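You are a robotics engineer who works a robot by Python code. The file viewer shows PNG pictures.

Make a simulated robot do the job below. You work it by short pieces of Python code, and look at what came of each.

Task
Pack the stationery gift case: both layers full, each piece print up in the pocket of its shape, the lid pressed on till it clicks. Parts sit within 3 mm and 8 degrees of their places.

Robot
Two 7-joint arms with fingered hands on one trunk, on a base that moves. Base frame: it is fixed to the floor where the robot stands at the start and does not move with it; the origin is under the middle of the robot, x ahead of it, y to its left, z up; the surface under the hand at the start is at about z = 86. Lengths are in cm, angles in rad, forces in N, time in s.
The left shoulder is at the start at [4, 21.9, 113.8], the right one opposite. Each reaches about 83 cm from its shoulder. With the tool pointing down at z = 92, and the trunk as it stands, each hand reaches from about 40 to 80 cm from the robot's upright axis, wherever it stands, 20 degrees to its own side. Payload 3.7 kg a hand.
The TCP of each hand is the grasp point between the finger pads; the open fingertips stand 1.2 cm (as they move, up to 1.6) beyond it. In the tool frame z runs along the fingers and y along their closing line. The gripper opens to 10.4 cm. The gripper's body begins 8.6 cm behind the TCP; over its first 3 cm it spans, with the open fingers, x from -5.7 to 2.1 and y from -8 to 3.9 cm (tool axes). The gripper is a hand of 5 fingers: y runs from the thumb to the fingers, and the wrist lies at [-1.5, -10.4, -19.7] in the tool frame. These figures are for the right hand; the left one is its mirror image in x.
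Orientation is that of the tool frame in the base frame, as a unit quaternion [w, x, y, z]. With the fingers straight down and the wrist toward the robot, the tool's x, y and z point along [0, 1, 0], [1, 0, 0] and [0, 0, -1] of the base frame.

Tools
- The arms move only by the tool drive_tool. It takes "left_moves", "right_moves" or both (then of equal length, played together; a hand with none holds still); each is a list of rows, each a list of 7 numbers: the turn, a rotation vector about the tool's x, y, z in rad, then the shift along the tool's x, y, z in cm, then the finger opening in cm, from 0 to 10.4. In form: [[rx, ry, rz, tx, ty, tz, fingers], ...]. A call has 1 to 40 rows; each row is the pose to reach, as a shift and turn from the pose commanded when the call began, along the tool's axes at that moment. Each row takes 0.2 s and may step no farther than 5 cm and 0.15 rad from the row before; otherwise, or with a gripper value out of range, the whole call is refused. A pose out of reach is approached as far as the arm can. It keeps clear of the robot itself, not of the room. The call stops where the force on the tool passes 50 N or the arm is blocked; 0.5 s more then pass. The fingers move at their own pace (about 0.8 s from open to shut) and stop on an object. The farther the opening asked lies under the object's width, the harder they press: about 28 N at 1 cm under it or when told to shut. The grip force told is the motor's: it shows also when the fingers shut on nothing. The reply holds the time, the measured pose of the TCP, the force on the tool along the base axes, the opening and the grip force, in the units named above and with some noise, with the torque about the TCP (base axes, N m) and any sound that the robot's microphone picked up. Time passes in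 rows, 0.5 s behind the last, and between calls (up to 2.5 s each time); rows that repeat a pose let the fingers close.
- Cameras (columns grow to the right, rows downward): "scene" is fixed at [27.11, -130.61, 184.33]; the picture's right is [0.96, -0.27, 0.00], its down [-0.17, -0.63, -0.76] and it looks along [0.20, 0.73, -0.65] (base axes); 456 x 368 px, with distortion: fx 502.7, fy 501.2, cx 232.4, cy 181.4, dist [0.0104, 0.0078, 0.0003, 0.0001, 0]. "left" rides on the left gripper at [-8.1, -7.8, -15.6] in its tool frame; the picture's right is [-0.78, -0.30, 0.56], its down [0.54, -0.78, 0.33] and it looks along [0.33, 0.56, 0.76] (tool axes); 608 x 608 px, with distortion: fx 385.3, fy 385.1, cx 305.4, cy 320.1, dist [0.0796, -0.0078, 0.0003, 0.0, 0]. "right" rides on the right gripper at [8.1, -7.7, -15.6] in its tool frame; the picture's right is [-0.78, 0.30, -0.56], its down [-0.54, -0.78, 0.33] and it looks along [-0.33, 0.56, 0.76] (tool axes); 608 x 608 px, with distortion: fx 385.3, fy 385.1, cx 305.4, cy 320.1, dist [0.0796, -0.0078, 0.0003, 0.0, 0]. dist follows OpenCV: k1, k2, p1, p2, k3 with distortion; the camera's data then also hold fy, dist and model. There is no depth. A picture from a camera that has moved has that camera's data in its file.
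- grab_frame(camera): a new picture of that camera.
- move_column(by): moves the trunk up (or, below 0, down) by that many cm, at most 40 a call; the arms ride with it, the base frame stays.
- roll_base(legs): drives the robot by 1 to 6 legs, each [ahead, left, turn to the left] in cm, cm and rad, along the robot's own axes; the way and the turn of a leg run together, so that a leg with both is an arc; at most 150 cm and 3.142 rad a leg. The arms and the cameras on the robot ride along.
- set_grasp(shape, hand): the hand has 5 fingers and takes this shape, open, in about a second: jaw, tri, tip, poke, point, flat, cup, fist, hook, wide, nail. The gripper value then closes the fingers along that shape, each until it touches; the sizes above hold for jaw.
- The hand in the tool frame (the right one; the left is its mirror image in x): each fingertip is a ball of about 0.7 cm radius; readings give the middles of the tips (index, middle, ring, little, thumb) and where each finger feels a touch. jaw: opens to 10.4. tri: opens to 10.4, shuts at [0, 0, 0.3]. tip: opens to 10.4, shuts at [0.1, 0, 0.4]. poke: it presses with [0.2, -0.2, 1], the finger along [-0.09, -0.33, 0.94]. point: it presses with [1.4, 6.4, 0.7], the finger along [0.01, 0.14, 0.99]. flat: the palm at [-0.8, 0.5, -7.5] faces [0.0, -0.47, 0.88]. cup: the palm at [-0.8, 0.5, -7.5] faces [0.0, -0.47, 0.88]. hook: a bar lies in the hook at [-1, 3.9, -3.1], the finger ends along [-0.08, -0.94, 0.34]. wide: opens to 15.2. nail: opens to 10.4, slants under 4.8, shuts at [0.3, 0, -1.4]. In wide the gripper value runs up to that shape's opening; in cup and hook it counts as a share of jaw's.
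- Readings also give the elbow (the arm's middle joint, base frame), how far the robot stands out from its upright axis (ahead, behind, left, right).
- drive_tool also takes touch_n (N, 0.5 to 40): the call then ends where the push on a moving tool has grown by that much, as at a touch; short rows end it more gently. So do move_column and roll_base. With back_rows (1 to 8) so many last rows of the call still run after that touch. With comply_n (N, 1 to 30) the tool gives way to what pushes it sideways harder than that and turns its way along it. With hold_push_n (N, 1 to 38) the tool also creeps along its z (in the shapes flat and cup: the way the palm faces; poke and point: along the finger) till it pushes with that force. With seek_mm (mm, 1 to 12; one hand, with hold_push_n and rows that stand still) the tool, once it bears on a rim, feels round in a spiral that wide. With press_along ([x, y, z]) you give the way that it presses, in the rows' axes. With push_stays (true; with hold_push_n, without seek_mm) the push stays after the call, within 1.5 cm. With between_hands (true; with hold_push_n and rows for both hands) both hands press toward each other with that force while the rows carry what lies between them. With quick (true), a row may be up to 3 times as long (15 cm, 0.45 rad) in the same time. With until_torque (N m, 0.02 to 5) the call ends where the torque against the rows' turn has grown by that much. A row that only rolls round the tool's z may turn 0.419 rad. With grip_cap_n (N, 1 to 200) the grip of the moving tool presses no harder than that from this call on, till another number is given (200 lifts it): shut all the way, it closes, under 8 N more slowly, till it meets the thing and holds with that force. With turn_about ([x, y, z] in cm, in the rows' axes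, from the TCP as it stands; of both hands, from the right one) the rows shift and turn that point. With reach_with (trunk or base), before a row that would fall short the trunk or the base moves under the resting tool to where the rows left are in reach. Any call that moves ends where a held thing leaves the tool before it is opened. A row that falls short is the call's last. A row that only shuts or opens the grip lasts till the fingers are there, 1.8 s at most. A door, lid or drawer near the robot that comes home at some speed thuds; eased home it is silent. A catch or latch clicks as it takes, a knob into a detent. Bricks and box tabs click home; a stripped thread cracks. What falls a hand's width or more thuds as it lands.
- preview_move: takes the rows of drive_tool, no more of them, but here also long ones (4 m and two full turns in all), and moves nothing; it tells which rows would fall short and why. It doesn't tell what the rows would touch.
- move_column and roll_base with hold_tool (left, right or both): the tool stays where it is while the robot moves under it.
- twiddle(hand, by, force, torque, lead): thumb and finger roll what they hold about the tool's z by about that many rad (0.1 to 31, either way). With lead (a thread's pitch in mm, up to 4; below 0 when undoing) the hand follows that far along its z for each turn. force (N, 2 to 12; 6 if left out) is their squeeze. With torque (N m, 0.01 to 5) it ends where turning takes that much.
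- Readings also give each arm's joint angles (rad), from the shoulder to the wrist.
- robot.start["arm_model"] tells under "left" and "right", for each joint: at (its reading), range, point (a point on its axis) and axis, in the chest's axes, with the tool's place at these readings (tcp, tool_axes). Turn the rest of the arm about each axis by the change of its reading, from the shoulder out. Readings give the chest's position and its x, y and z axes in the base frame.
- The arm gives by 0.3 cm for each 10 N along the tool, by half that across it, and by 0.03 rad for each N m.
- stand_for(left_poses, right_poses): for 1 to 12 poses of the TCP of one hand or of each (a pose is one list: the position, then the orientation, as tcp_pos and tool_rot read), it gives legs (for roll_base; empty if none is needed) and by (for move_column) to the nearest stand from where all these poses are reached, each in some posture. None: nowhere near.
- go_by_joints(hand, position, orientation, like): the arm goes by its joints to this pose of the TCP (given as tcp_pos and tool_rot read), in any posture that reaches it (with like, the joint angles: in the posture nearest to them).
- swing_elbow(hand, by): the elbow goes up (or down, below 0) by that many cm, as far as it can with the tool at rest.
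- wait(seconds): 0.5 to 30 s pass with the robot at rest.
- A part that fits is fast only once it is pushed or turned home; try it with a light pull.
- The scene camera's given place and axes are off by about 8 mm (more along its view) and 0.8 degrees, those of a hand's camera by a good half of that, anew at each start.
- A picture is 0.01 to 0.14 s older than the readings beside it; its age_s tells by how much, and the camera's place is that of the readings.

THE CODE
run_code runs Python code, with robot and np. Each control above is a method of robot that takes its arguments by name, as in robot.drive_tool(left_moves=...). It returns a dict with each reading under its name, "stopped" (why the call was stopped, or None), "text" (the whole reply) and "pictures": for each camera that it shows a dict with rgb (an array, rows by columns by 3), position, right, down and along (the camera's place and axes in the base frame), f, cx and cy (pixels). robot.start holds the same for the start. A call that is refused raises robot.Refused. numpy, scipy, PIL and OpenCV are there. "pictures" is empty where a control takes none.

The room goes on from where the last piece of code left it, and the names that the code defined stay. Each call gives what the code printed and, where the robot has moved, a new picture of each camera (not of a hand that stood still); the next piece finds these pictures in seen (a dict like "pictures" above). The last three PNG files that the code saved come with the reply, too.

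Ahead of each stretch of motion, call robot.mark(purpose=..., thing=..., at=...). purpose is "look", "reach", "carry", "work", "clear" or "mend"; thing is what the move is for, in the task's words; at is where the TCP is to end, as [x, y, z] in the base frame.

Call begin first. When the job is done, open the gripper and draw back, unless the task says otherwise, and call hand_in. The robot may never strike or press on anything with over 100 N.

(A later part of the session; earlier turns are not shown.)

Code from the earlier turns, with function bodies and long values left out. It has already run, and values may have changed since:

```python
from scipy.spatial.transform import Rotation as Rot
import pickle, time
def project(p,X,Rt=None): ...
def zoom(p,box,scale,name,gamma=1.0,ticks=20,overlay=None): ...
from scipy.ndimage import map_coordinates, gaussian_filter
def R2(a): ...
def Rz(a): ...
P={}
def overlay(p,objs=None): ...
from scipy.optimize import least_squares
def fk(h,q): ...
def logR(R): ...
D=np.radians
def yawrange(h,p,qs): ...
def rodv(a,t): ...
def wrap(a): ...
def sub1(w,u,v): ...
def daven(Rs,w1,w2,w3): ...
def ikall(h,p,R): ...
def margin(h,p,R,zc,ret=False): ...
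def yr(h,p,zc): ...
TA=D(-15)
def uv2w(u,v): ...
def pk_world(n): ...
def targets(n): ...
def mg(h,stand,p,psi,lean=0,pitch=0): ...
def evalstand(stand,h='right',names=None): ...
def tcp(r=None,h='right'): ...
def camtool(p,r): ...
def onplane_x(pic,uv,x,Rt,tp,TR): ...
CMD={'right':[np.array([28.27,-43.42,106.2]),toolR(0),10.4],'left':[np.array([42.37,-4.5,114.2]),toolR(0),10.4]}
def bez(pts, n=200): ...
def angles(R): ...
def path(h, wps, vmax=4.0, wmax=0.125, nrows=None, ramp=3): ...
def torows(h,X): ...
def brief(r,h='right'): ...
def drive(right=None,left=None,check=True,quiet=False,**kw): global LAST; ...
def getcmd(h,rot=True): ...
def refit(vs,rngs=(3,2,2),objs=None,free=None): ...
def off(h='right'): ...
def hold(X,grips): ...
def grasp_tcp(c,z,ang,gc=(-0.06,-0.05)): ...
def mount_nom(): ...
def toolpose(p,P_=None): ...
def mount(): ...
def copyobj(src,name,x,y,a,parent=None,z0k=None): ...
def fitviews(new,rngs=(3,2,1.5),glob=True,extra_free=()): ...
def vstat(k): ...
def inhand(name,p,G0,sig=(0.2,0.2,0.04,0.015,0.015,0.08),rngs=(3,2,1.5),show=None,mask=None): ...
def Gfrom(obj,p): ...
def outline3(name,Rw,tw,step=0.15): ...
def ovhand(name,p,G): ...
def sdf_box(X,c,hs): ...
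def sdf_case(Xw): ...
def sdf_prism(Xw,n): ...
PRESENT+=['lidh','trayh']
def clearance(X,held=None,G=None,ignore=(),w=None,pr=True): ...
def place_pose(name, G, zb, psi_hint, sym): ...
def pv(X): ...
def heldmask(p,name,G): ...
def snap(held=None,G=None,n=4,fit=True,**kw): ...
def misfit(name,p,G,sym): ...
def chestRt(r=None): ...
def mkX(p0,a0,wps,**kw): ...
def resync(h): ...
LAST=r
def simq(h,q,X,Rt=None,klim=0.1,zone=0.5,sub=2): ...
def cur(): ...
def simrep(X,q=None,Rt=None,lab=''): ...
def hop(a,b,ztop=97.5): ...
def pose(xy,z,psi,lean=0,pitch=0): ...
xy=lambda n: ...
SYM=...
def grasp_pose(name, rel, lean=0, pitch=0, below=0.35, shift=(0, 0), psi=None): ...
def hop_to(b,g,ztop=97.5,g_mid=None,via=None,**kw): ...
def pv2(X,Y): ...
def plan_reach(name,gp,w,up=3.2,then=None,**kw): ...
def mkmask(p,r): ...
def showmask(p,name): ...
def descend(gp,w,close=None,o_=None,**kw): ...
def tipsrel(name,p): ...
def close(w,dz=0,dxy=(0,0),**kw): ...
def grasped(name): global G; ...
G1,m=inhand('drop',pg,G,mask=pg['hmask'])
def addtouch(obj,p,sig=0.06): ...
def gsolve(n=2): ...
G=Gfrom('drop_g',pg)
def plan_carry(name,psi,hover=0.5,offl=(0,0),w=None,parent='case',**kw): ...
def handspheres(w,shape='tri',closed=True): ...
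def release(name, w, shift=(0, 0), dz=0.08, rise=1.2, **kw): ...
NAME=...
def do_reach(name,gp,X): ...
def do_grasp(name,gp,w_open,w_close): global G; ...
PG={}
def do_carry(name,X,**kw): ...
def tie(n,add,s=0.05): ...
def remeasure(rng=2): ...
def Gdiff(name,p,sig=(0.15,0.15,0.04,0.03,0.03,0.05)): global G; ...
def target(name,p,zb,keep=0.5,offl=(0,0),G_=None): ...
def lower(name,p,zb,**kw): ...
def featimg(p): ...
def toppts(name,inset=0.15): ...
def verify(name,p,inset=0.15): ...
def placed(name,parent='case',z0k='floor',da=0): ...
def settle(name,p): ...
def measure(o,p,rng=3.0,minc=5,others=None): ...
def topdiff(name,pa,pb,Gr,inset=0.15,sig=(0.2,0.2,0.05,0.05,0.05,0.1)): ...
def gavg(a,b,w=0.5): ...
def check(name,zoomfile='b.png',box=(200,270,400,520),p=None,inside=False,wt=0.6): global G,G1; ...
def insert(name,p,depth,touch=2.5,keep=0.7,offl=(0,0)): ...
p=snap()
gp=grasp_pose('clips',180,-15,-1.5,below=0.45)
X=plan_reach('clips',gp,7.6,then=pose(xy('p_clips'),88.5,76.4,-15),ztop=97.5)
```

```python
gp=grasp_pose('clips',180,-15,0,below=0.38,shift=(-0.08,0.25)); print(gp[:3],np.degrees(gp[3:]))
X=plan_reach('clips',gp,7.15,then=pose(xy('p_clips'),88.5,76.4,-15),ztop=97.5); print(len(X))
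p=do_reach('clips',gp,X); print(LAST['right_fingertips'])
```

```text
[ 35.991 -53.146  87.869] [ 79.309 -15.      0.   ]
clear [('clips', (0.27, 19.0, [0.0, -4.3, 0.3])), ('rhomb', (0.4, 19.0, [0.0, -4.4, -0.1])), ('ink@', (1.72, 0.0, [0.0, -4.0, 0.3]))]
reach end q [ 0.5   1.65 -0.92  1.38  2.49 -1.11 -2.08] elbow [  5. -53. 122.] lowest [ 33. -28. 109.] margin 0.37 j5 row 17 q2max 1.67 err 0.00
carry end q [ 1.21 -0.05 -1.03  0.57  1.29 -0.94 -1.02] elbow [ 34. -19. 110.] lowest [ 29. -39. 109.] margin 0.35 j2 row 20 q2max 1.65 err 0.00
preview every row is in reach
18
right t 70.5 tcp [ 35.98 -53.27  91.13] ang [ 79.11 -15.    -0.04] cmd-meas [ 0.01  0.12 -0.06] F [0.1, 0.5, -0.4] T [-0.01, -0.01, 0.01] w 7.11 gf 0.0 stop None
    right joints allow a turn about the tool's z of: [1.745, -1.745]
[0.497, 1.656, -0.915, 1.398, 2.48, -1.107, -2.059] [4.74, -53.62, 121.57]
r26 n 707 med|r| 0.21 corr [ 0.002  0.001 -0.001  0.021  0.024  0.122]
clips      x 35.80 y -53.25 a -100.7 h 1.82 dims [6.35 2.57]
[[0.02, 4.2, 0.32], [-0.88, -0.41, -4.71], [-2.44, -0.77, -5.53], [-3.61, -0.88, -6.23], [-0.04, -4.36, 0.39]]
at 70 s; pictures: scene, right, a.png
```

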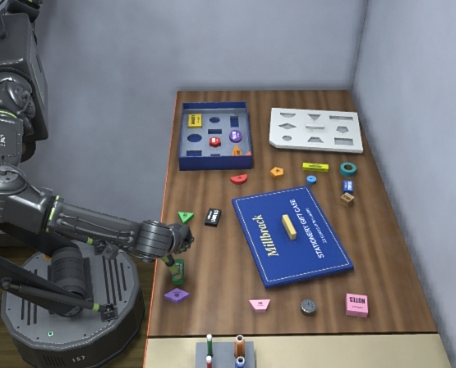

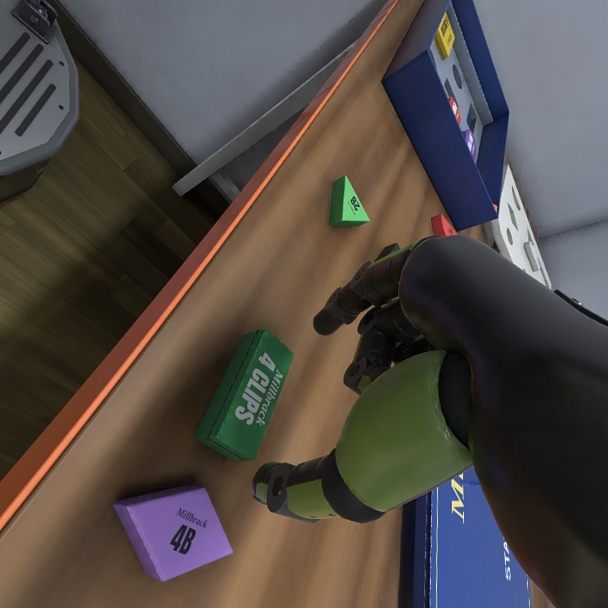

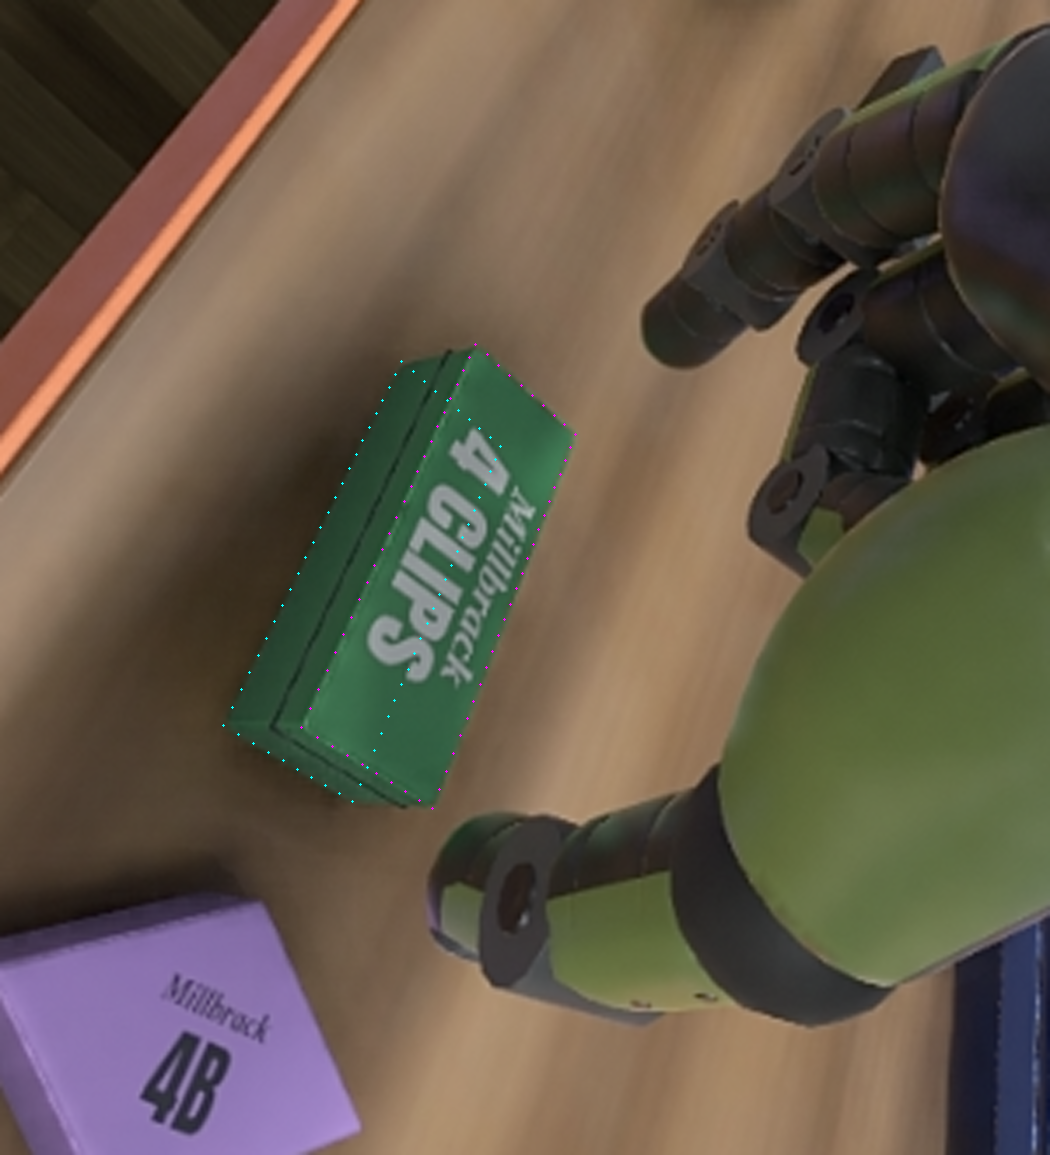

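```python
gp=grasp_pose('clips',180,-15,0,below=0.42,shift=(-0.03,0.25))
pg=do_grasp('clips',gp,7.15,5.2)
X=plan_carry('clips',76,hover=0.6,offl=(0,-0.05),w=5.9)
```

```text
right t 73.5 tcp [ 36.05 -53.28  87.79] ang [ 79.25 -14.79   0.11] cmd-meas [-0.08  0.08  0.01] F [0.0, -0.3, 0.0] T [0.02, 0.0, -0.03] w 6.01 gf 10.0 stop None
    right_mean force: [0.18, -0.06, 0.19]
    right_touch: [[-0.06, 3.12, 0.47], -, -, -, [0.01, -3.26, 0.32]]
    right joints allow a turn about the tool's z of: [1.745, -1.745]
r27 n 693 med|r| 0.16 corr [ 0.    -0.001 -0.001  0.085  0.084  0.07 ]
clips      x 35.79 y -53.26 a -100.8 h 1.82 dims [6.36 2.57]
clips_g    x 35.80 y -53.27 a -100.6 h 1.82 dims [6.36 2.57]
G [ 0.669 -0.07   1.68 ] tips [[-3.58, 0.29, -0.45], [0.23, -0.38, 5.79], [3.73, 0.36, -0.31]]
touch res [0.01 0.01]
target [66.5    4.131 89.498] [ 76.042 -14.923   0.093] 21
clear [('case', (0.49, 21.0, [0.2, 4.4, -2.0])), ('rhomb', (0.83, 0.0, [0.0, -3.8, -0.1])), ('ink@', (1.92, 21.0, [0.0, -3.6, 0.3]))]
seated: clear [('case', (0.13, 1.0, [0.1, 4.1, -0.8])), ('ink@', (1.5, 0.0, [0.0, -3.9, -0.5]))]
carry end q [ 1.24 -0.07 -1.03  0.52  1.3  -0.95 -1.03] elbow [ 34. -18. 111.] lowest [ 28. -39. 109.] margin 0.33 j2 row 20 q2max 1.64 err 0.00
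preview every row is in reach
at 74 s; pictures: scene, right, a.png
```

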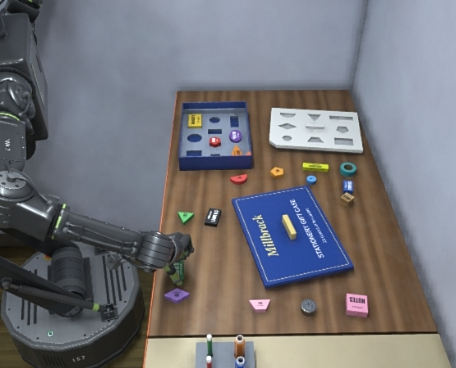

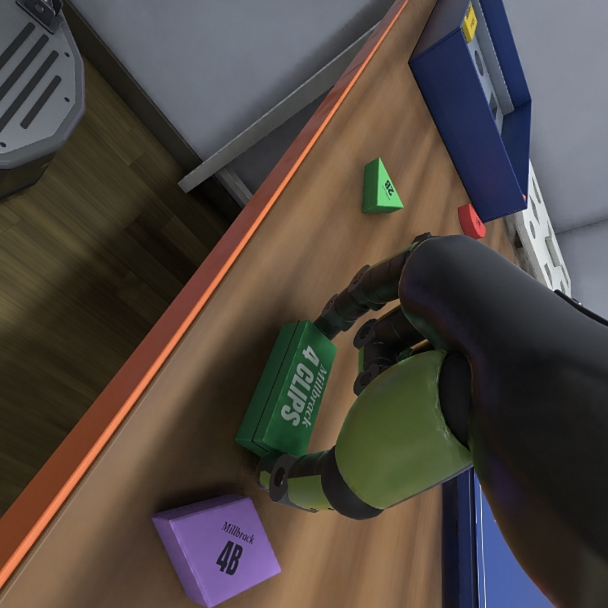

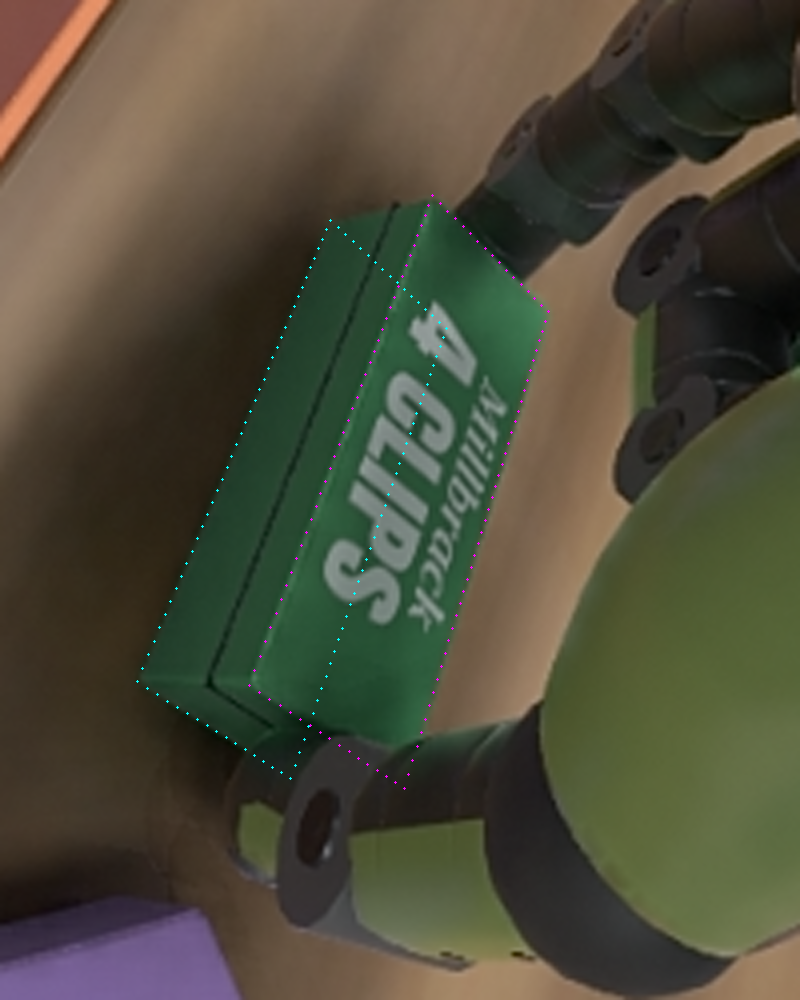

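```python
p=do_carry('clips',X)
```

```text
right t 78.8 tcp [66.37  4.25 89.61] ang [ 76.23 -14.96   0.16] cmd-meas [ 0.13 -0.12 -0.11] F [0.6, 0.6, -0.8] T [-0.03, 0.02, 0.02] w 5.99 gf 10.2 stop None
    right_touch: [[0.08, 3.05, 0.37], -, -, -, [0.12, -3.26, 0.36]]
    right joints allow a turn about the tool's z of: [1.92, 0.0]
[1.239, -0.04, -1.079, 0.586, 1.323, -0.942, -0.99] [34.23, -19.02, 110.74]
r28 n 716 med|r| 0.11 corr [ 0.     0.001 -0.001 -0.029  0.02   0.025]
topdiff [ 0.006 -0.029 -0.033] [ 0.65  0.04 -0.95] rms 0.21
inhand clips d [0.008 0.017 0.008] [ 0.72 -0.17 -0.07] n 155 med 0.08
inhand clips d [ 0.012 -0.054  0.   ] [ 0.7   0.17 -0.77] n 157 med 0.09
   pick  case axes [-0.11  0.01] z 0.69 yaw 0.21 tilt [-0.1 -0. ]
   print case axes [-0.139  0.004] z 0.66 yaw -0.74 tilt [-0.74  0.12]
   edge  case axes [-0.181  0.006] z 0.68 yaw -0.48 tilt [-0.17 -0.33]
   cmd-cam [ 0.093 -0.088 -0.092] [-0.19  0.09  0.02]
p_clips    x 6.60 y 8.92 a 90.0 h 1.10 dims [6.58 2.79]
at 79 s; pictures: scene, right, b.png
```

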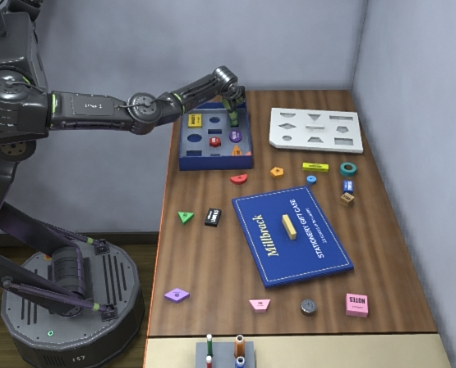

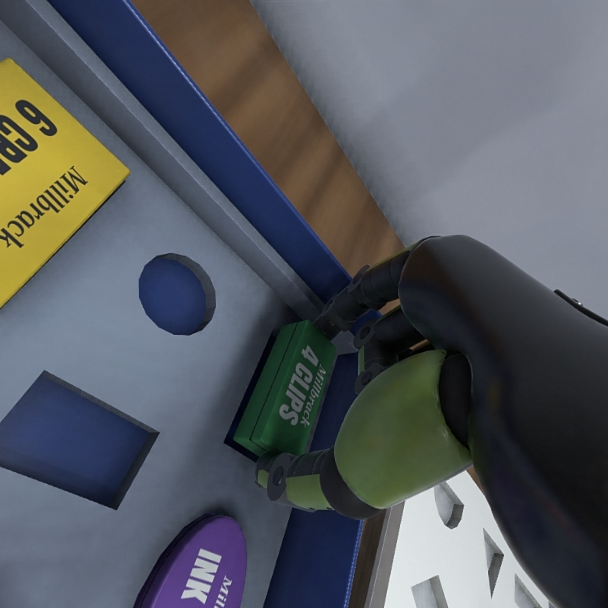

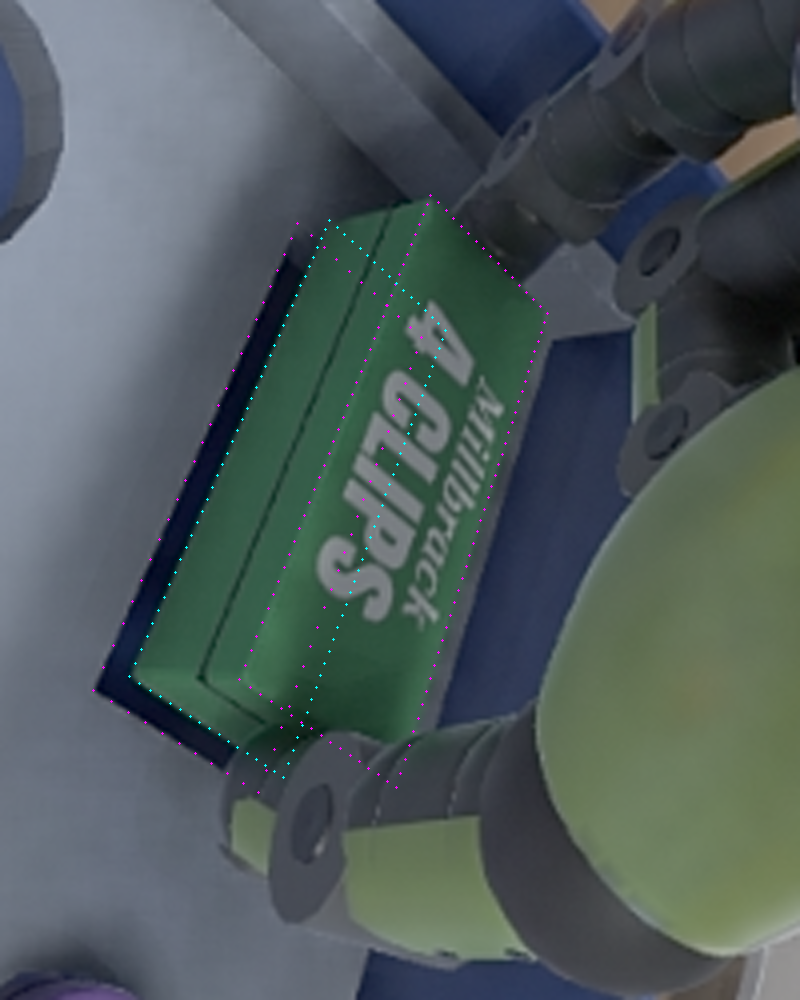

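```python
def off_now(name,p):
    e,da,tl=misfit(name,p,G1,SYM[name] if SYM[name]<20 else 3600); return e,da,tl
r=lower('clips',p,0.22,keep=0.5)
p=check('clips')
e,da,tl=off_now('clips',p)
if np.abs(e[:2]).max()<0.14:
    r=insert('clips',p,0.35,keep=0.7,offl=(0,-0.02)); p=check('clips',inside=True)
```

```text
to [66.62   4.139 89.093] [ 76.92  -14.533   0.258]
right t 79.9 tcp [66.55  4.15 89.09] ang [ 76.82 -14.34   0.08] cmd-meas [ 0.07 -0.01  0.  ] F [-0.3, -0.1, -0.4] T [-0.02, -0.04, -0.03] w 5.99 gf 9.9 stop None
    right_touch: [[-0.06, 3.17, 0.39], -, -, -, [-0.03, -3.25, 0.31]]
    right joints allow a turn about the tool's z of: [1.92, 0.0]
r29 n 683 med|r| 0.12 corr [-0.002  0.001  0.001 -0.076  0.076  0.022]
topdiff [ 0.008 -0.001 -0.03 ] [ 0.83 -0.09 -0.6 ] rms 0.18
inhand clips d [0.008 0.016 0.009] [ 0.71 -0.19 -0.09] n 157 med 0.07
inhand clips d [ 0.014 -0.028  0.003] [ 0.82 -0.   -0.42] n 157 med 0.07
   pick  case axes [0.1   0.004] z 0.21 yaw 0.76 tilt [ 0.56 -0.13]
   print case axes [ 0.099 -0.003] z 0.18 yaw 0.16 tilt [-0.23  0.15]
   edge  case axes [ 0.056 -0.001] z 0.21 yaw 0.44 tilt [ 0.4  -0.29]
   cmd-cam [-0.009 -0.032 -0.019] [ 0.12 -0.19  0.16]
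shift [-0.082  0.012] [-0.35  0.1  -0.08] down 0.54
right t 81.2 tcp [66.58  4.31 88.54] ang [ 76.7  -14.23   0.08] cmd-meas [-0.04 -0.16  0.01] F [-0.4, -0.8, -0.7] T [-0.02, -0.05, 0.01] w 5.99 gf 10.2 stop None
    right_touch: [[-0.05, 3.07, 0.39], -, -, -, [0.04, -3.19, 0.39]]
    right joints allow a turn about the tool's z of: [0.349, 0.0]
r30 n 646 med|r| 0.10 corr [-0.001  0.001  0.001 -0.05   0.011  0.063]
topdiff [ 0.005 -0.024 -0.026] [ 0.04 -0.13 -0.76] rms 0.18
   pick  case axes [ 0.071 -0.012] z -0.35 yaw 0.70 tilt [ 0.58 -0.11]
   print case axes [ 0.047 -0.017] z -0.37 yaw -0.06 tilt [0.57 0.02]
   cmd-cam [-0.059 -0.013  0.003] [-0.18 -0.11  0.05]
at 81 s; pictures: scene, right, b.png
```

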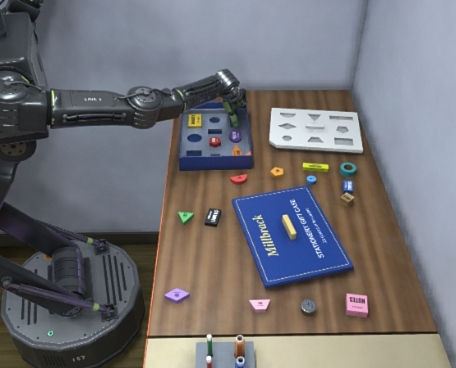

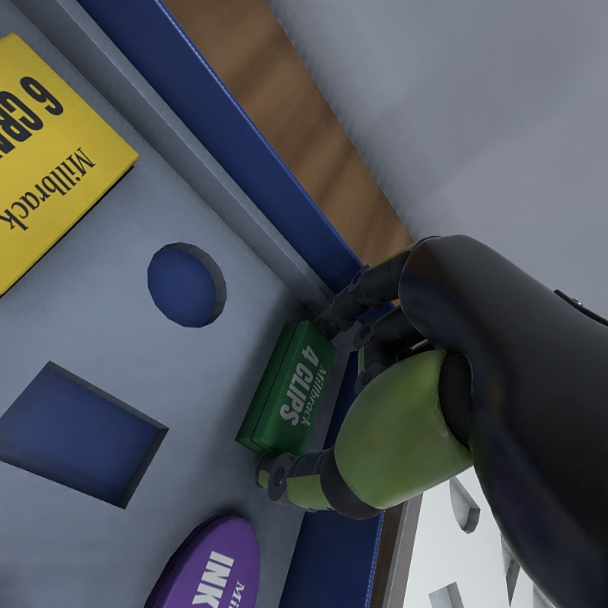

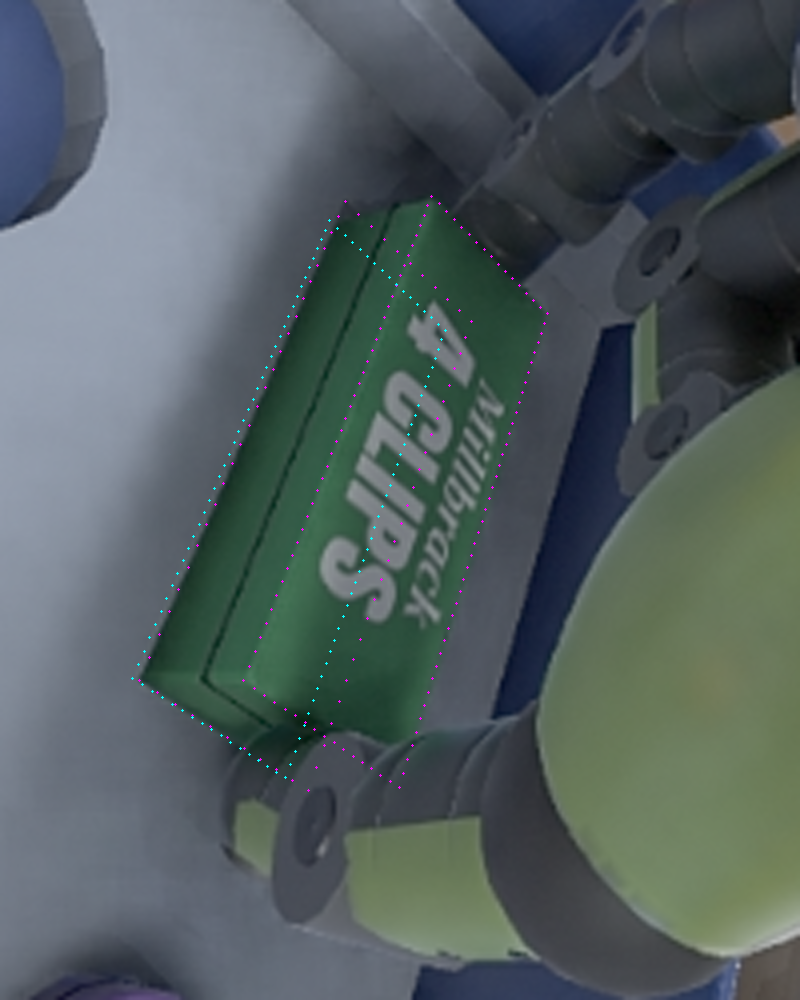

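```python
r=release('clips',6.9,shift=(0,-0.04),dz=0.02,rise=2.0)
p=snap(); settle('clips',p)
CA=np.degrees(P['case.a'])
def A_(n): return np.degrees(P[n+'.a'])
def O(pairs,leans=(0,)): return [(a,b,l) for a,b in pairs for l in leans]
LE=(-20,-10,0,10)
OPT2={'notes':O([(-24.1,76.3),(65.9,76.3)],LE),'tape':O([(a,b) for a in(-10,15,40) for b in(60,85,105)],(-10,0)),'sharp':O([(a,b) for a in(-60,-35,-10) for b in(-14,10)],(0,)),
'staples':O([(-24.5,76.3),(65.5,-13.7),(65.5,166.3)],LE),'stamp':O([(27.9,-13.7),(27.9,76.3),(-62.1,-13.7),(-62.1,76.3)],(-10,0)),
'tray':O([(68.6,166.3)],(-5,0)),'tray2':O([(-21.4,76.3)],(-10,0,10)),
'half':O([(-88,-13.7),(92,166.3)],(0,-5)),'tri':O([(7.7,-13.7),(7.7,106.3),(127.7,106.3),(-112.3,-13.7),(67.7,46.3),(67.7,166.3)]),'high':O([(67.5,-13.7),(-22.5,76.3),(67.5,166.3)],(0,-10,-20)),
'rhomb':O([(47.3,-45.1),(47.3,134.9),(110.1,17.7),(-69.9,17.7)],(0,-10)),'pent':O([(15.6,-13.7),(15.6,58.3),(87.6,58.3),(51.6,22.3)]),'blue':O([(a,b) for a in(0,30) for b in(0,30,60)]),
'trap':O([(76.6,-13.7)],(0,-10,-20)),'leads':O([(-28,-13.7),(62,76.3),(152,166.3)],(0,-10)),'lid':O([(-0.6,-13.7)])}
def targets2(n):
    m='tray' if n=='tray2' else n; return targets(m)
def ev2(stand,names):
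    out={}
    for n in names:
        a,b=targets2(n); ca={};cb={}; best=[]
        for pa,pb,l in OPT2[n]:
            if (pa,l) not in ca: ca[pa,l]=mg('right',stand,a,pa,l)
            if ca[pa,l]<0.1: best.append((-1,pa,pb,l)); continue
            if (pb,l) not in cb: cb[pb,l]=mg('right',stand,b,pb,l)
            best.append((round(float(min(ca[pa,l],cb[pb,l])),2),pa,pb,l))
        out[n]=sorted(best,reverse=True)
    return out
t=time.time(); RES={}
for u in(12,16,20,23,26):
  for v in(-12,-7,-2,3):
    for hd in(0,12):
        xy_=uv2w(u,v); RES[u,v,hd]=ev2((xy_[0],xy_[1],D(hd),120),OPT2)
print(time.time()-t); print(' '*14+' '.join('%7s'%n for n in OPT2))
for k,o in RES.items(): print('%-14s'%str(k)+' '.join('%7.2f'%o[n][0][0] if o[n][0][0]>0.1 else '      -' for n in OPT2))
```

```text
right t 82.9 tcp [66.53  4.02 90.52] ang [ 76.83 -14.36   0.19] cmd-meas [-0.    0.09  0.05] F [-0.1, 0.7, 0.1] T [0.02, -0.01, 0.0] w 7.04 gf 0.1 stop None
    right joints allow a turn about the tool's z of: [0.349, 0.0]
r31 n 638 med|r| 0.09 corr [-0.001  0.001  0.001 -0.006 -0.071 -0.084]
verify clips xyz [0.07 0.06 0.01] tilt,yaw [0.  0.1 0.1] rms 0.18
clips@     x 6.69 y 8.86 a 270.1 h 1.81 dims [6.36 2.58]
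p_clips    x 6.60 y 8.92 a 90.0 h 1.10 dims [6.58 2.79]
14.971816539764404
                notes    tape   sharp staples   stamp    tray   tray2    half     tri    high   rhomb    pent    blue    trap   leads     lid
(12, -12, 0)        -       -       -       -       -       -       -    0.48    0.50       -    0.50    0.27    0.45    0.28    0.16    0.29
(12, -12, 12)    0.41       -    0.35       -       -       -       -    0.62    0.47    0.40    0.49    0.57    0.84    0.54    0.39    0.49
(12, -7, 0)         -       -    0.25       -       -       -       -    0.59    0.62       -    0.50    0.45    0.60    0.34    0.39    0.42
(12, -7, 12)     0.23       -    0.52       -       -       -       -    0.66    0.48    0.62    0.39    0.74    0.74    0.55    0.43    0.54
(12, -2, 0)         -       -    0.42       -       -       -       -    0.58    0.65    0.31    0.45    0.61    0.69    0.34    0.51    0.54
(12, -2, 12)        -       -    0.65    0.22       -       -       -    0.67    0.48    0.71    0.37    0.81    0.66    0.42    0.50    0.49
(12, 3, 0)          -       -    0.49       -       -       -       -    0.58    0.57    0.49    0.46    0.77    0.74       -    0.68    0.57
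(12, 3, 12)         -       -    0.66    0.25       -       -    0.26    0.66    0.46    0.64    0.35    0.66    0.61       -    0.56    0.40
(16, -12, 0)     0.49       -       -       -       -       -       -    0.52    0.47    0.24    0.47    0.29    0.78    0.29    0.24    0.27
(16, -12, 12)    0.52       -    0.33    0.52    0.48       -       -    0.66    0.33    0.55    0.45    0.57    0.70    0.52    0.25    0.43
(16, -7, 0)      0.29       -    0.24       -       -       -       -    0.64    0.47    0.45    0.45    0.46    0.79    0.45    0.39    0.38
(16, -7, 12)     0.32       -    0.49    0.62    0.38       -       -    0.67    0.34    0.70    0.33    0.72    0.59    0.51    0.29    0.52
(16, -2, 0)         -       -    0.40    0.19       -       -       -    0.66    0.49    0.61    0.41    0.62    0.69    0.43    0.46    0.50
(16, -2, 12)        -    0.30    0.60    0.68    0.40       -    0.41    0.66    0.37    0.73    0.33    0.69    0.51    0.45    0.37    0.45
(16, 3, 0)          -       -    0.55    0.26       -       -       -    0.67    0.55    0.62    0.37    0.72    0.63    0.17    0.54    0.47
(16, 3, 12)         -    0.43    0.57    0.66    0.35       -    0.55    0.58    0.43    0.79    0.31    0.54    0.45    0.26    0.47    0.31
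(20, -12, 0)     0.58       -       -    0.46    0.53       -       -    0.54    0.33    0.27    0.48    0.28    0.76    0.28    0.24    0.23
(20, -12, 12)    0.41    0.42    0.29    0.74    0.46       -       -    0.63    0.19    0.51    0.38    0.54    0.56    0.41    0.12    0.37
(20, -7, 0)      0.45       -    0.22    0.59    0.41       -       -    0.67    0.32    0.43    0.39    0.45    0.64    0.40    0.27    0.34
(20, -7, 12)     0.29    0.59    0.43    0.80    0.37       -    0.45    0.58    0.20    0.66    0.33    0.69    0.45    0.40    0.21    0.46
(20, -2, 0)      0.24    0.22    0.37    0.66    0.43       -    0.22    0.67    0.35    0.58    0.37    0.60    0.54    0.44    0.33    0.43
(20, -2, 12)     0.20    0.46    0.53    0.68    0.27    0.14    0.52    0.56    0.24    0.72    0.30    0.59    0.37    0.38    0.46    0.40
(20, 3, 0)          -    0.39    0.49    0.69    0.37       -    0.53    0.63    0.41    0.61    0.32    0.61    0.47    0.41    0.41    0.38
(20, 3, 12)         -    0.33    0.50    0.64    0.21    0.44    0.41    0.45    0.31    0.77    0.26    0.48    0.31    0.38    0.44    0.24
(23, -12, 0)     0.50    0.12       -    0.46    0.55       -       -    0.54    0.23    0.25    0.46    0.27    0.66    0.26    0.14    0.19
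(23, -12, 12)    0.34    0.67    0.26    0.73    0.40       -    0.31    0.52       -    0.48    0.34    0.52    0.47    0.35       -    0.34
(23, -7, 0)      0.37    0.43    0.19    0.62    0.43       -       -    0.63    0.22    0.40    0.36    0.43    0.53    0.37    0.17    0.29
(23, -7, 12)     0.21    0.53    0.39    0.73    0.36    0.23    0.56    0.47    0.11    0.62    0.41    0.66    0.36    0.37    0.36    0.39
(23, -2, 0)      0.26    0.55    0.34    0.75    0.33       -    0.42    0.60    0.25    0.55    0.33    0.58    0.44    0.47    0.23    0.36
(23, -2, 12)     0.11    0.38    0.47    0.83    0.19    0.53    0.43    0.45    0.15    0.71    0.30    0.52    0.27    0.33    0.40    0.36
(23, 3, 0)          -    0.42    0.44    0.61    0.27    0.17    0.49    0.53    0.31    0.60    0.28    0.53    0.36    0.46    0.42    0.33
(23, 3, 12)         -    0.25    0.46    0.73    0.12    0.70    0.32    0.36    0.22    0.76    0.23    0.40    0.20    0.33    0.44    0.19
(26, -12, 0)     0.42    0.50       -    0.46    0.47       -       -    0.52    0.13    0.22    0.39    0.25    0.56    0.23       -    0.14
(26, -12, 12)    0.27    0.64    0.21    0.71    0.36    0.19    0.45    0.42       -    0.44    0.37    0.48    0.39    0.32    0.12    0.25
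(26, -7, 0)      0.29    0.63    0.15    0.62    0.34       -    0.28    0.52    0.13    0.37    0.41    0.40    0.44    0.33       -    0.23
(26, -7, 12)     0.14    0.46    0.33    0.73    0.32    0.56    0.48    0.36       -    0.57    0.43    0.62    0.27    0.30    0.26    0.29
(26, -2, 0)      0.18    0.47    0.29    0.66    0.28    0.30    0.49    0.49    0.15    0.51    0.33    0.55    0.34    0.44    0.26    0.32
(26, -2, 12)        -    0.31    0.41    0.79    0.16    0.73    0.35    0.34       -    0.68    0.32    0.48    0.17    0.31    0.30    0.33
(26, 3, 0)          -    0.34    0.38    0.77    0.17    0.55    0.40    0.44    0.22    0.59    0.25    0.46    0.26    0.43    0.43    0.28
(26, 3, 12)         -    0.18    0.43    0.73       -    0.69    0.23    0.28    0.15    0.70    0.23    0.31       -    0.27    0.37    0.16
at 83 s; pictures: scene, right, b.png
```

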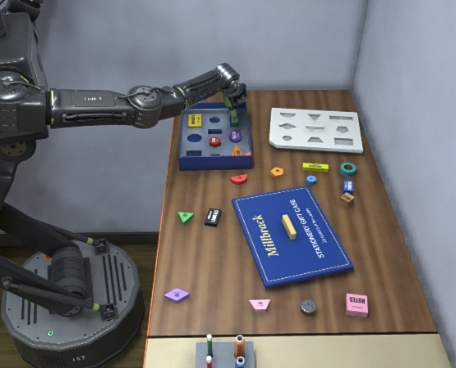

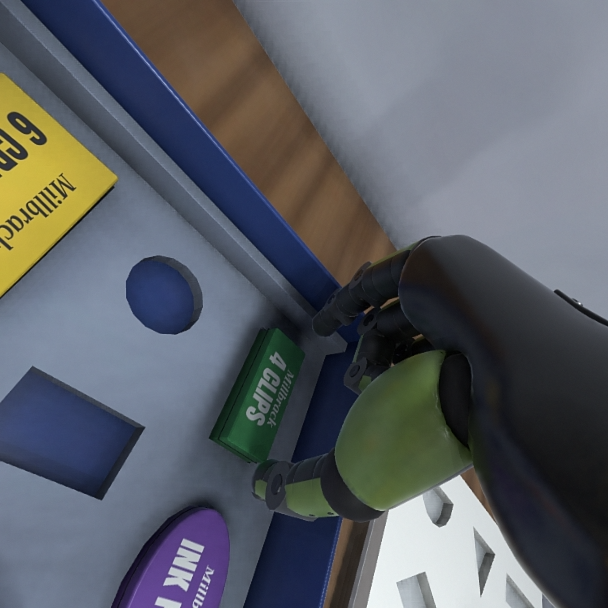

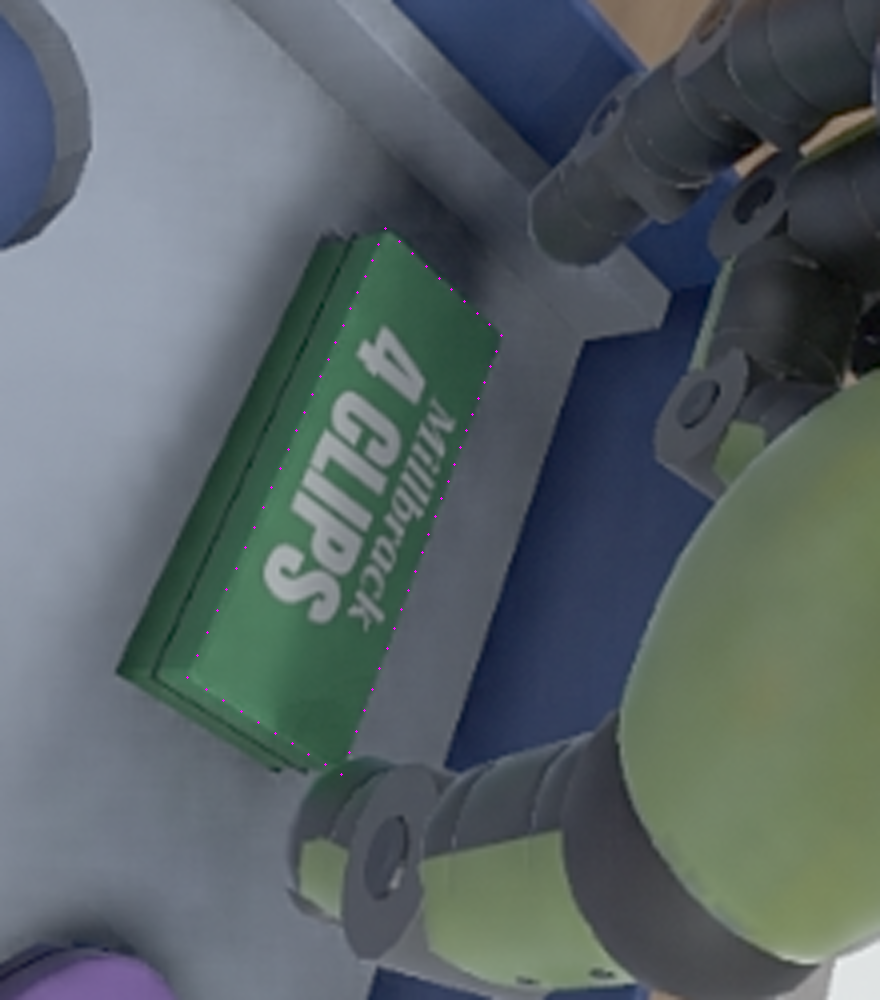

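```python
def standRt(u,v,hd,zc=120):
    xy_=uv2w(u,v); return Rz(D(hd)),np.r_[xy_+R2(D(hd))@[0.8,0.1],zc]
def simseq(stand,seq,q=None,a=None,verbose=True):
    Rt=standRt(*stand); q=np.array(LAST['right_joint angles']) if q is None else q
    pp,RR,_,_=fk('right',q); a=np.r_[Rt[0]@pp+Rt[1],angles(Rt[0]@RR)]
    for n,pa,pb,l in seq:
        A,B=targets2(n); b=pose(A,A[2]+0.2,pa,l); c=pose(B,B[2]+0.2,pb,l)
        q=simrep(hop(a,b),q,Rt,lab='%-8s pick '%n); q=simrep(hop(b,c),q,Rt,lab='%-8s place'%n); a=c
for st in[(20,-7,12),(23,-7,12)]:
    print(st); 
    for n in('notes','tape','sharp','staples','stamp','tray','tray2','half','tri','high','rhomb','pent','blue','trap','leads'): print('  ',n,RES[st][n][:4])
```

```text
(20, -7, 12)
   notes [(0.29, -24.1, 76.3, 10), (0.19, -24.1, 76.3, 0), (0.11, -24.1, 76.3, -10), (0.06, -24.1, 76.3, -20)]
   tape [(0.59, -10, 105, 0), (0.52, 15, 105, 0), (0.48, 15, 105, -10), (0.48, -10, 105, -10)]
   sharp [(0.43, -10, 10, 0), (0.43, -35, 10, 0), (0.43, -60, 10, 0), (0.29, -10, -14, 0)]
   staples [(0.8, -24.5, 76.3, 10), (0.69, -24.5, 76.3, 0), (0.67, 65.5, 166.3, -20), (0.6, -24.5, 76.3, -10)]
   stamp [(0.37, 27.9, -13.7, -10), (0.37, -62.1, -13.7, -10), (0.35, 27.9, 76.3, 0), (0.35, -62.1, 76.3, 0)]
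   tray [(-1, 68.6, 166.3, 0), (-1, 68.6, 166.3, -5)]
   tray2 [(0.45, -21.4, 76.3, 10), (-1, -21.4, 76.3, 0), (-1, -21.4, 76.3, -10)]
   half [(0.58, 92, 166.3, 0), (0.51, 92, 166.3, -5), (-1, -88, -13.7, 0), (-1, -88, -13.7, -5)]
   tri [(0.2, 127.7, 106.3, 0), (-1, 67.7, 166.3, 0), (-1, 67.7, 46.3, 0), (-1, 7.7, 106.3, 0)]
   high [(0.66, -22.5, 76.3, 0), (0.62, -22.5, 76.3, -10), (0.56, 67.5, 166.3, -20), (0.56, -22.5, 76.3, -20)]
   rhomb [(0.33, 47.3, 134.9, -10), (0.31, 47.3, -45.1, -10), (0.23, 47.3, 134.9, 0), (0.22, 110.1, 17.7, -10)]
   pent [(0.69, 87.6, 58.3, 0), (0.59, 15.6, 58.3, 0), (0.54, 51.6, 22.3, 0), (0.31, 15.6, -13.7, 0)]
   blue [(0.45, 30, 60, 0), (0.45, 0, 60, 0), (0.36, 30, 0, 0), (0.36, 0, 0, 0)]
   trap [(0.4, 76.6, -13.7, 0), (0.38, 76.6, -13.7, -10), (0.35, 76.6, -13.7, -20)]
   leads [(0.21, 152, 166.3, -10), (0.17, 62, 76.3, 0), (-1.0, 152, 166.3, 0), (-1, 62, 76.3, -10)]
(23, -7, 12)
   notes [(0.21, -24.1, 76.3, 10), (0.12, -24.1, 76.3, 0), (0.05, -24.1, 76.3, -10), (0.01, -24.1, 76.3, -20)]
   tape [(0.53, 40, 105, 0), (0.53, 15, 105, 0), (0.53, -10, 105, 0), (0.41, 40, 105, -10)]
   sharp [(0.39, -10, 10, 0), (0.39, -35, 10, 0), (0.39, -60, 10, 0), (0.24, -10, -14, 0)]
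   staples [(0.73, 65.5, 166.3, -20), (0.71, -24.5, 76.3, 10), (0.62, 65.5, 166.3, -10), (0.61, -24.5, 76.3, 0)]
   stamp [(0.36, 27.9, -13.7, -10), (0.36, -62.1, -13.7, -10), (0.27, 27.9, 76.3, 0), (0.27, -62.1, 76.3, 0)]
   tray [(0.23, 68.6, 166.3, -5), (-1, 68.6, 166.3, 0)]
   tray2 [(0.56, -21.4, 76.3, 10), (0.43, -21.4, 76.3, 0), (-1, -21.4, 76.3, -10)]
   half [(0.47, 92, 166.3, 0), (0.4, 92, 166.3, -5), (-1, -88, -13.7, 0), (-1, -88, -13.7, -5)]
   tri [(0.11, 127.7, 106.3, 0), (-1, 67.7, 166.3, 0), (-1, 67.7, 46.3, 0), (-1, 7.7, 106.3, 0)]
   high [(0.62, -22.5, 76.3, 0), (0.57, -22.5, 76.3, -10), (0.55, 67.5, 166.3, -20), (0.5, -22.5, 76.3, -20)]
   rhomb [(0.41, 47.3, 134.9, -10), (0.24, 47.3, -45.1, -10), (0.22, 47.3, 134.9, 0), (0.17, 110.1, 17.7, -10)]
   pent [(0.66, 87.6, 58.3, 0), (0.49, 51.6, 22.3, 0), (0.49, 15.6, 58.3, 0), (0.26, 15.6, -13.7, 0)]
   blue [(0.36, 30, 60, 0), (0.36, 0, 60, 0), (0.29, 30, 0, 0), (0.29, 0, 0, 0)]
   trap [(0.37, 76.6, -13.7, -10), (0.33, 76.6, -13.7, 0), (0.31, 76.6, -13.7, -20)]
   leads [(0.36, 152, 166.3, -10), (0.04, 152, 166.3, 0), (-1, 62, 76.3, 0), (-1, 62, 76.3, -10)]
at 83 s; pictures: none, as the robot has not moved
```

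```python
for st in[(19.5,-8,12),(20,-8,6)]:
    print(st)
    simseq(st,[('tape',0,100,0),('staples',-24.5,76.3,5),('stamp',27.9,76.3,0),('notes',-24.1,76.3,10),('sharp',-30,10,0)])
Rt=standRt(19.5,-8,12); lp=Rt[0]@(np.array(LAST['left_elbow'])-LAST['chest position'])+Rt[1]; print('left elbow',lp,R2(-TA)@lp[:2])
lp=Rt[0]@(np.array(LAST['left_tcp_pos'])-LAST['chest position'])+Rt[1]; print('left tcp',lp,R2(-TA)@lp[:2]); print(LAST['stands out'])
```

```text
(19.5, -8, 12)
tape     pick  end q [ 1.32  0.56 -1.53  0.84  1.08 -0.82  0.69] elbow [ 56. -42. 113.] lowest [ 56. -42. 113.] margin 0.40 j2 row 0 q2max 0.60 err 0.00
tape     place end q [ 1.28  0.51 -1.64  1.94  1.32 -0.83 -0.11] elbow [ 56. -41. 112.] lowest [ 56. -41. 112.] margin 0.52 j4 row 15 q2max 0.85 err 0.00
staples  pick  end q [ 1.28  0.78 -1.5   1.14  0.85 -1.    1.26] elbow [ 53. -49. 113.] lowest [ 56. -41. 112.] margin 0.47 j4 row 4 q2max 0.99 err 0.00
staples  place end q [ 1.28  0.47 -1.6   1.76  1.22 -0.81  0.24] elbow [ 56. -40. 112.] lowest [ 56. -40. 112.] margin 0.62 j4 row 12 q2max 0.92 err 0.00
stamp    pick  end q [ 1.24  0.96 -1.44  1.03  1.67 -0.72 -0.31] elbow [ 49. -53. 114.] lowest [ 56. -40. 112.] margin 0.65 j4 row 4 q2max 1.06 err 0.00
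stamp    place end q [ 1.22  0.9  -1.6   2.16  1.08 -0.8   0.22] elbow [ 50. -52. 113.] lowest [ 50. -52. 113.] margin 0.32 j4 row 13 q2max 1.17 err 0.00
notes    pick  end q [ 1.2   1.47 -1.69  0.96  2.05 -0.5  -0.03] elbow [ 37. -63. 118.] lowest [ 50. -52. 113.] margin 0.24 j4 row 4 q2max 1.75 err 0.00
notes    place end q [ 1.2   0.84 -1.64  2.22  1.11 -0.79  0.37] elbow [ 51. -50. 112.] lowest [ 51. -50. 112.] margin 0.14 j4 row 16 q2max 1.81 err 0.00
sharp    pick  end q [ 1.31  1.82 -1.82  1.61  1.06 -0.56  0.9 ] elbow [ 27. -65. 121.] lowest [ 51. -51. 112.] margin 0.02 j4 row 6 q2max 2.02 err 0.00
sharp    place end q [ 1.35  0.01 -1.73  1.6   0.7  -1.51  1.73] elbow [ 56. -25. 113.] lowest [ 56. -25. 113.] margin 0.08 j4 row 11 q2max 1.91 err 0.00
(20, -8, 6)
tape     pick  end q [ 1.34  0.36 -1.54  0.66  1.14 -0.8   0.58] elbow [ 55. -40. 113.] lowest [ 55. -40. 113.] margin 0.40 j2 row 0 q2max 0.41 err 0.00
tape     place end q [ 1.29  0.37 -1.65  1.86  1.37 -0.83 -0.17] elbow [ 54. -41. 112.] lowest [ 54. -41. 112.] margin 0.60 j4 row 15 q2max 0.69 err 0.00
staples  pick  end q [ 1.31  0.61 -1.53  1.02  0.87 -0.98  1.22] elbow [ 52. -48. 113.] lowest [ 54. -41. 112.] margin 0.54 j4 row 5 q2max 0.83 err 0.00
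staples  place end q [ 1.29  0.33 -1.62  1.68  1.28 -0.81  0.17] elbow [ 54. -39. 112.] lowest [ 54. -39. 112.] margin 0.70 j4 row 12 q2max 0.76 err 0.00
stamp    pick  end q [ 1.26  0.78 -1.43  0.92  1.66 -0.76 -0.35] elbow [ 49. -52. 113.] lowest [ 54. -39. 112.] margin 0.73 j4 row 4 q2max 0.89 err 0.00
stamp    place end q [ 1.24  0.76 -1.62  2.09  1.12 -0.81  0.17] elbow [ 49. -52. 112.] lowest [ 49. -52. 112.] margin 0.39 j4 row 13 q2max 1.00 err 0.00
notes    pick  end q [ 1.18  1.33 -1.57  0.93  1.89 -0.56  0.05] elbow [ 36. -63. 117.] lowest [ 49. -52. 113.] margin 0.30 j4 row 4 q2max 1.58 err 0.00
notes    place end q [ 1.22  0.71 -1.64  2.15  1.17 -0.8   0.31] elbow [ 50. -50. 111.] lowest [ 50. -50. 111.] margin 0.21 j4 row 16 q2max 1.64 err 0.00
sharp    pick  end q [ 1.27  1.68 -1.73  1.59  1.04 -0.61  0.92] elbow [ 26. -66. 120.] lowest [ 50. -51. 112.] margin 0.08 j4 row 6 q2max 1.86 err 0.00
sharp    place end q [ 1.34 -0.11 -1.72  1.52  0.69 -1.48  1.67] elbow [ 54. -25. 113.] lowest [ 54. -25. 113.] margin 0.14 j4 row 11 q2max 1.75 err 0.00
left elbow [ 33.181  19.657 145.55 ] [26.962 27.575]
left tcp [ 54.684  -3.396 138.29 ] [53.699 10.873]
[71.3, 31.5, 35.1, 27.4]
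at 83 s; pictures: none, as the robot has not moved
```

```python
def leg_to(u,v,hd):
    b=np.array(LAST['robot x, y, heading']); tgt=uv2w(u,v); th=D(hd)-b[2]
    d=R2(-b[2]-th/2)@(tgt-b[:2])/np.sinc(th/2/np.pi); return [round(float(d[0]),2),round(float(d[1]),2),round(float(th),4)],b,tgt
def before_roll(pose_,u,v,hd):
    leg,b,tgt=leg_to(u,v,hd); th=leg[2]; q=pose_.copy(); q[:2]=b[:2]+R2(-th)@(pose_[:2]-tgt); q[3]-=th; return q
def roll(u,v,hd,**kw):
    global LAST
    leg,b,tgt=leg_to(u,v,hd); r=robot.roll_base(legs=[leg],**kw); LAST=r
    a=cur(); resync('right'); CMD['rightpsi']=a[3]+wrap(angles(CMD['right'][1])[0]-a[3]); brief(r)
    print('leg',leg,'base',r['robot x, y, heading'],'wanted',tgt.round(2),round(D(hd),3),'chest',r['chest position'],r['chest axes']); return r
gp=grasp_pose('tape',0,0,0,below=0.42,psi=15); hv=gp.copy(); hv[2]=96
b=before_roll(hv,19.5,-8,10); print(gp,b)
a=cur()
X=path('right',[([a[0],a[1]-1,97.5],a[3:6],a[6]),(np.r_[b[:2]+[0,3],97],b[3:6],5.8),(b[:3],b[3:6],5.8)])
clearance(np.r_[[a],X]); simrep(np.r_[[a],X]); print(pv(X),len(X))
```

```text
[ 92.172 -28.913  87.742   0.262   0.      0.   ] [ 71.03  -29.085  96.      0.087   0.      0.   ]
clear [('case', (0.43, 0.0, [0.1, 4.6, -1.1])), ('clips@', (1.48, 0.0, [0.0, 4.2, 0.4]))]
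 end q [ 1.45  0.56 -1.45  0.82  1.33 -0.9   0.21] elbow [ 32. -37. 117.] lowest [ 35. -20. 114.] margin 0.41 j2 row 0 q2max 0.56 err 0.00
every row is in reach 14
at 83 s; pictures: scene
```

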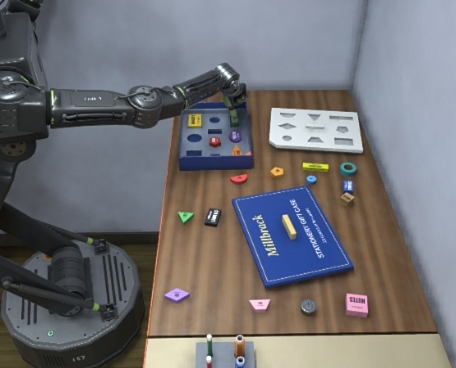

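```python
robot.mark(purpose='reach',thing=NAME['tape'],at=gp[:3].tolist())
r=drive(X,check=False)
r=roll(19.5,-8,10)
print(CMD['right'][0],np.degrees(cur()[3:6]))
p=snap(fit=False)
zoom(p,(0,0,608,608),2,'a.png',0.8,0,overlay(p,[n for n in PRESENT if n not in('lid','lidh','case','rim')]));
```

```text
right t 86.9 tcp [ 71.01 -29.06  96.  ] ang [ 4.94 -0.07  0.25] cmd-meas [ 0.02 -0.03  0.  ] F [-0.5, 0.2, 0.2] T [0.03, 0.01, -0.06] w 5.95 gf 0.1 stop None
    right joints allow a turn about the tool's z of: [1.222, -0.349]
right t 89.2 tcp [ 91.89 -29.71  95.94] ang [14.54 -0.03  0.41] cmd-meas [-0.05  0.02  0.01] F [0.4, -0.5, 0.0] T [0.01, 0.0, 0.0] w 5.95 gf 0.0 stop None
leg [16.05, -14.14, 0.1745] base [16.93, -12.57, 0.17] wanted [ 16.77 -12.77] 0.175 chest [17.42, -12.77, 120.19] [[0.9862, 0.1657, -0.0038], [-0.1657, 0.9862, 0.0017], [0.004, -0.001, 1.0]]
[ 91.837 -29.687  95.954] [14.494 -0.11   0.185]
at 89 s; pictures: scene, right, left, a.png
```

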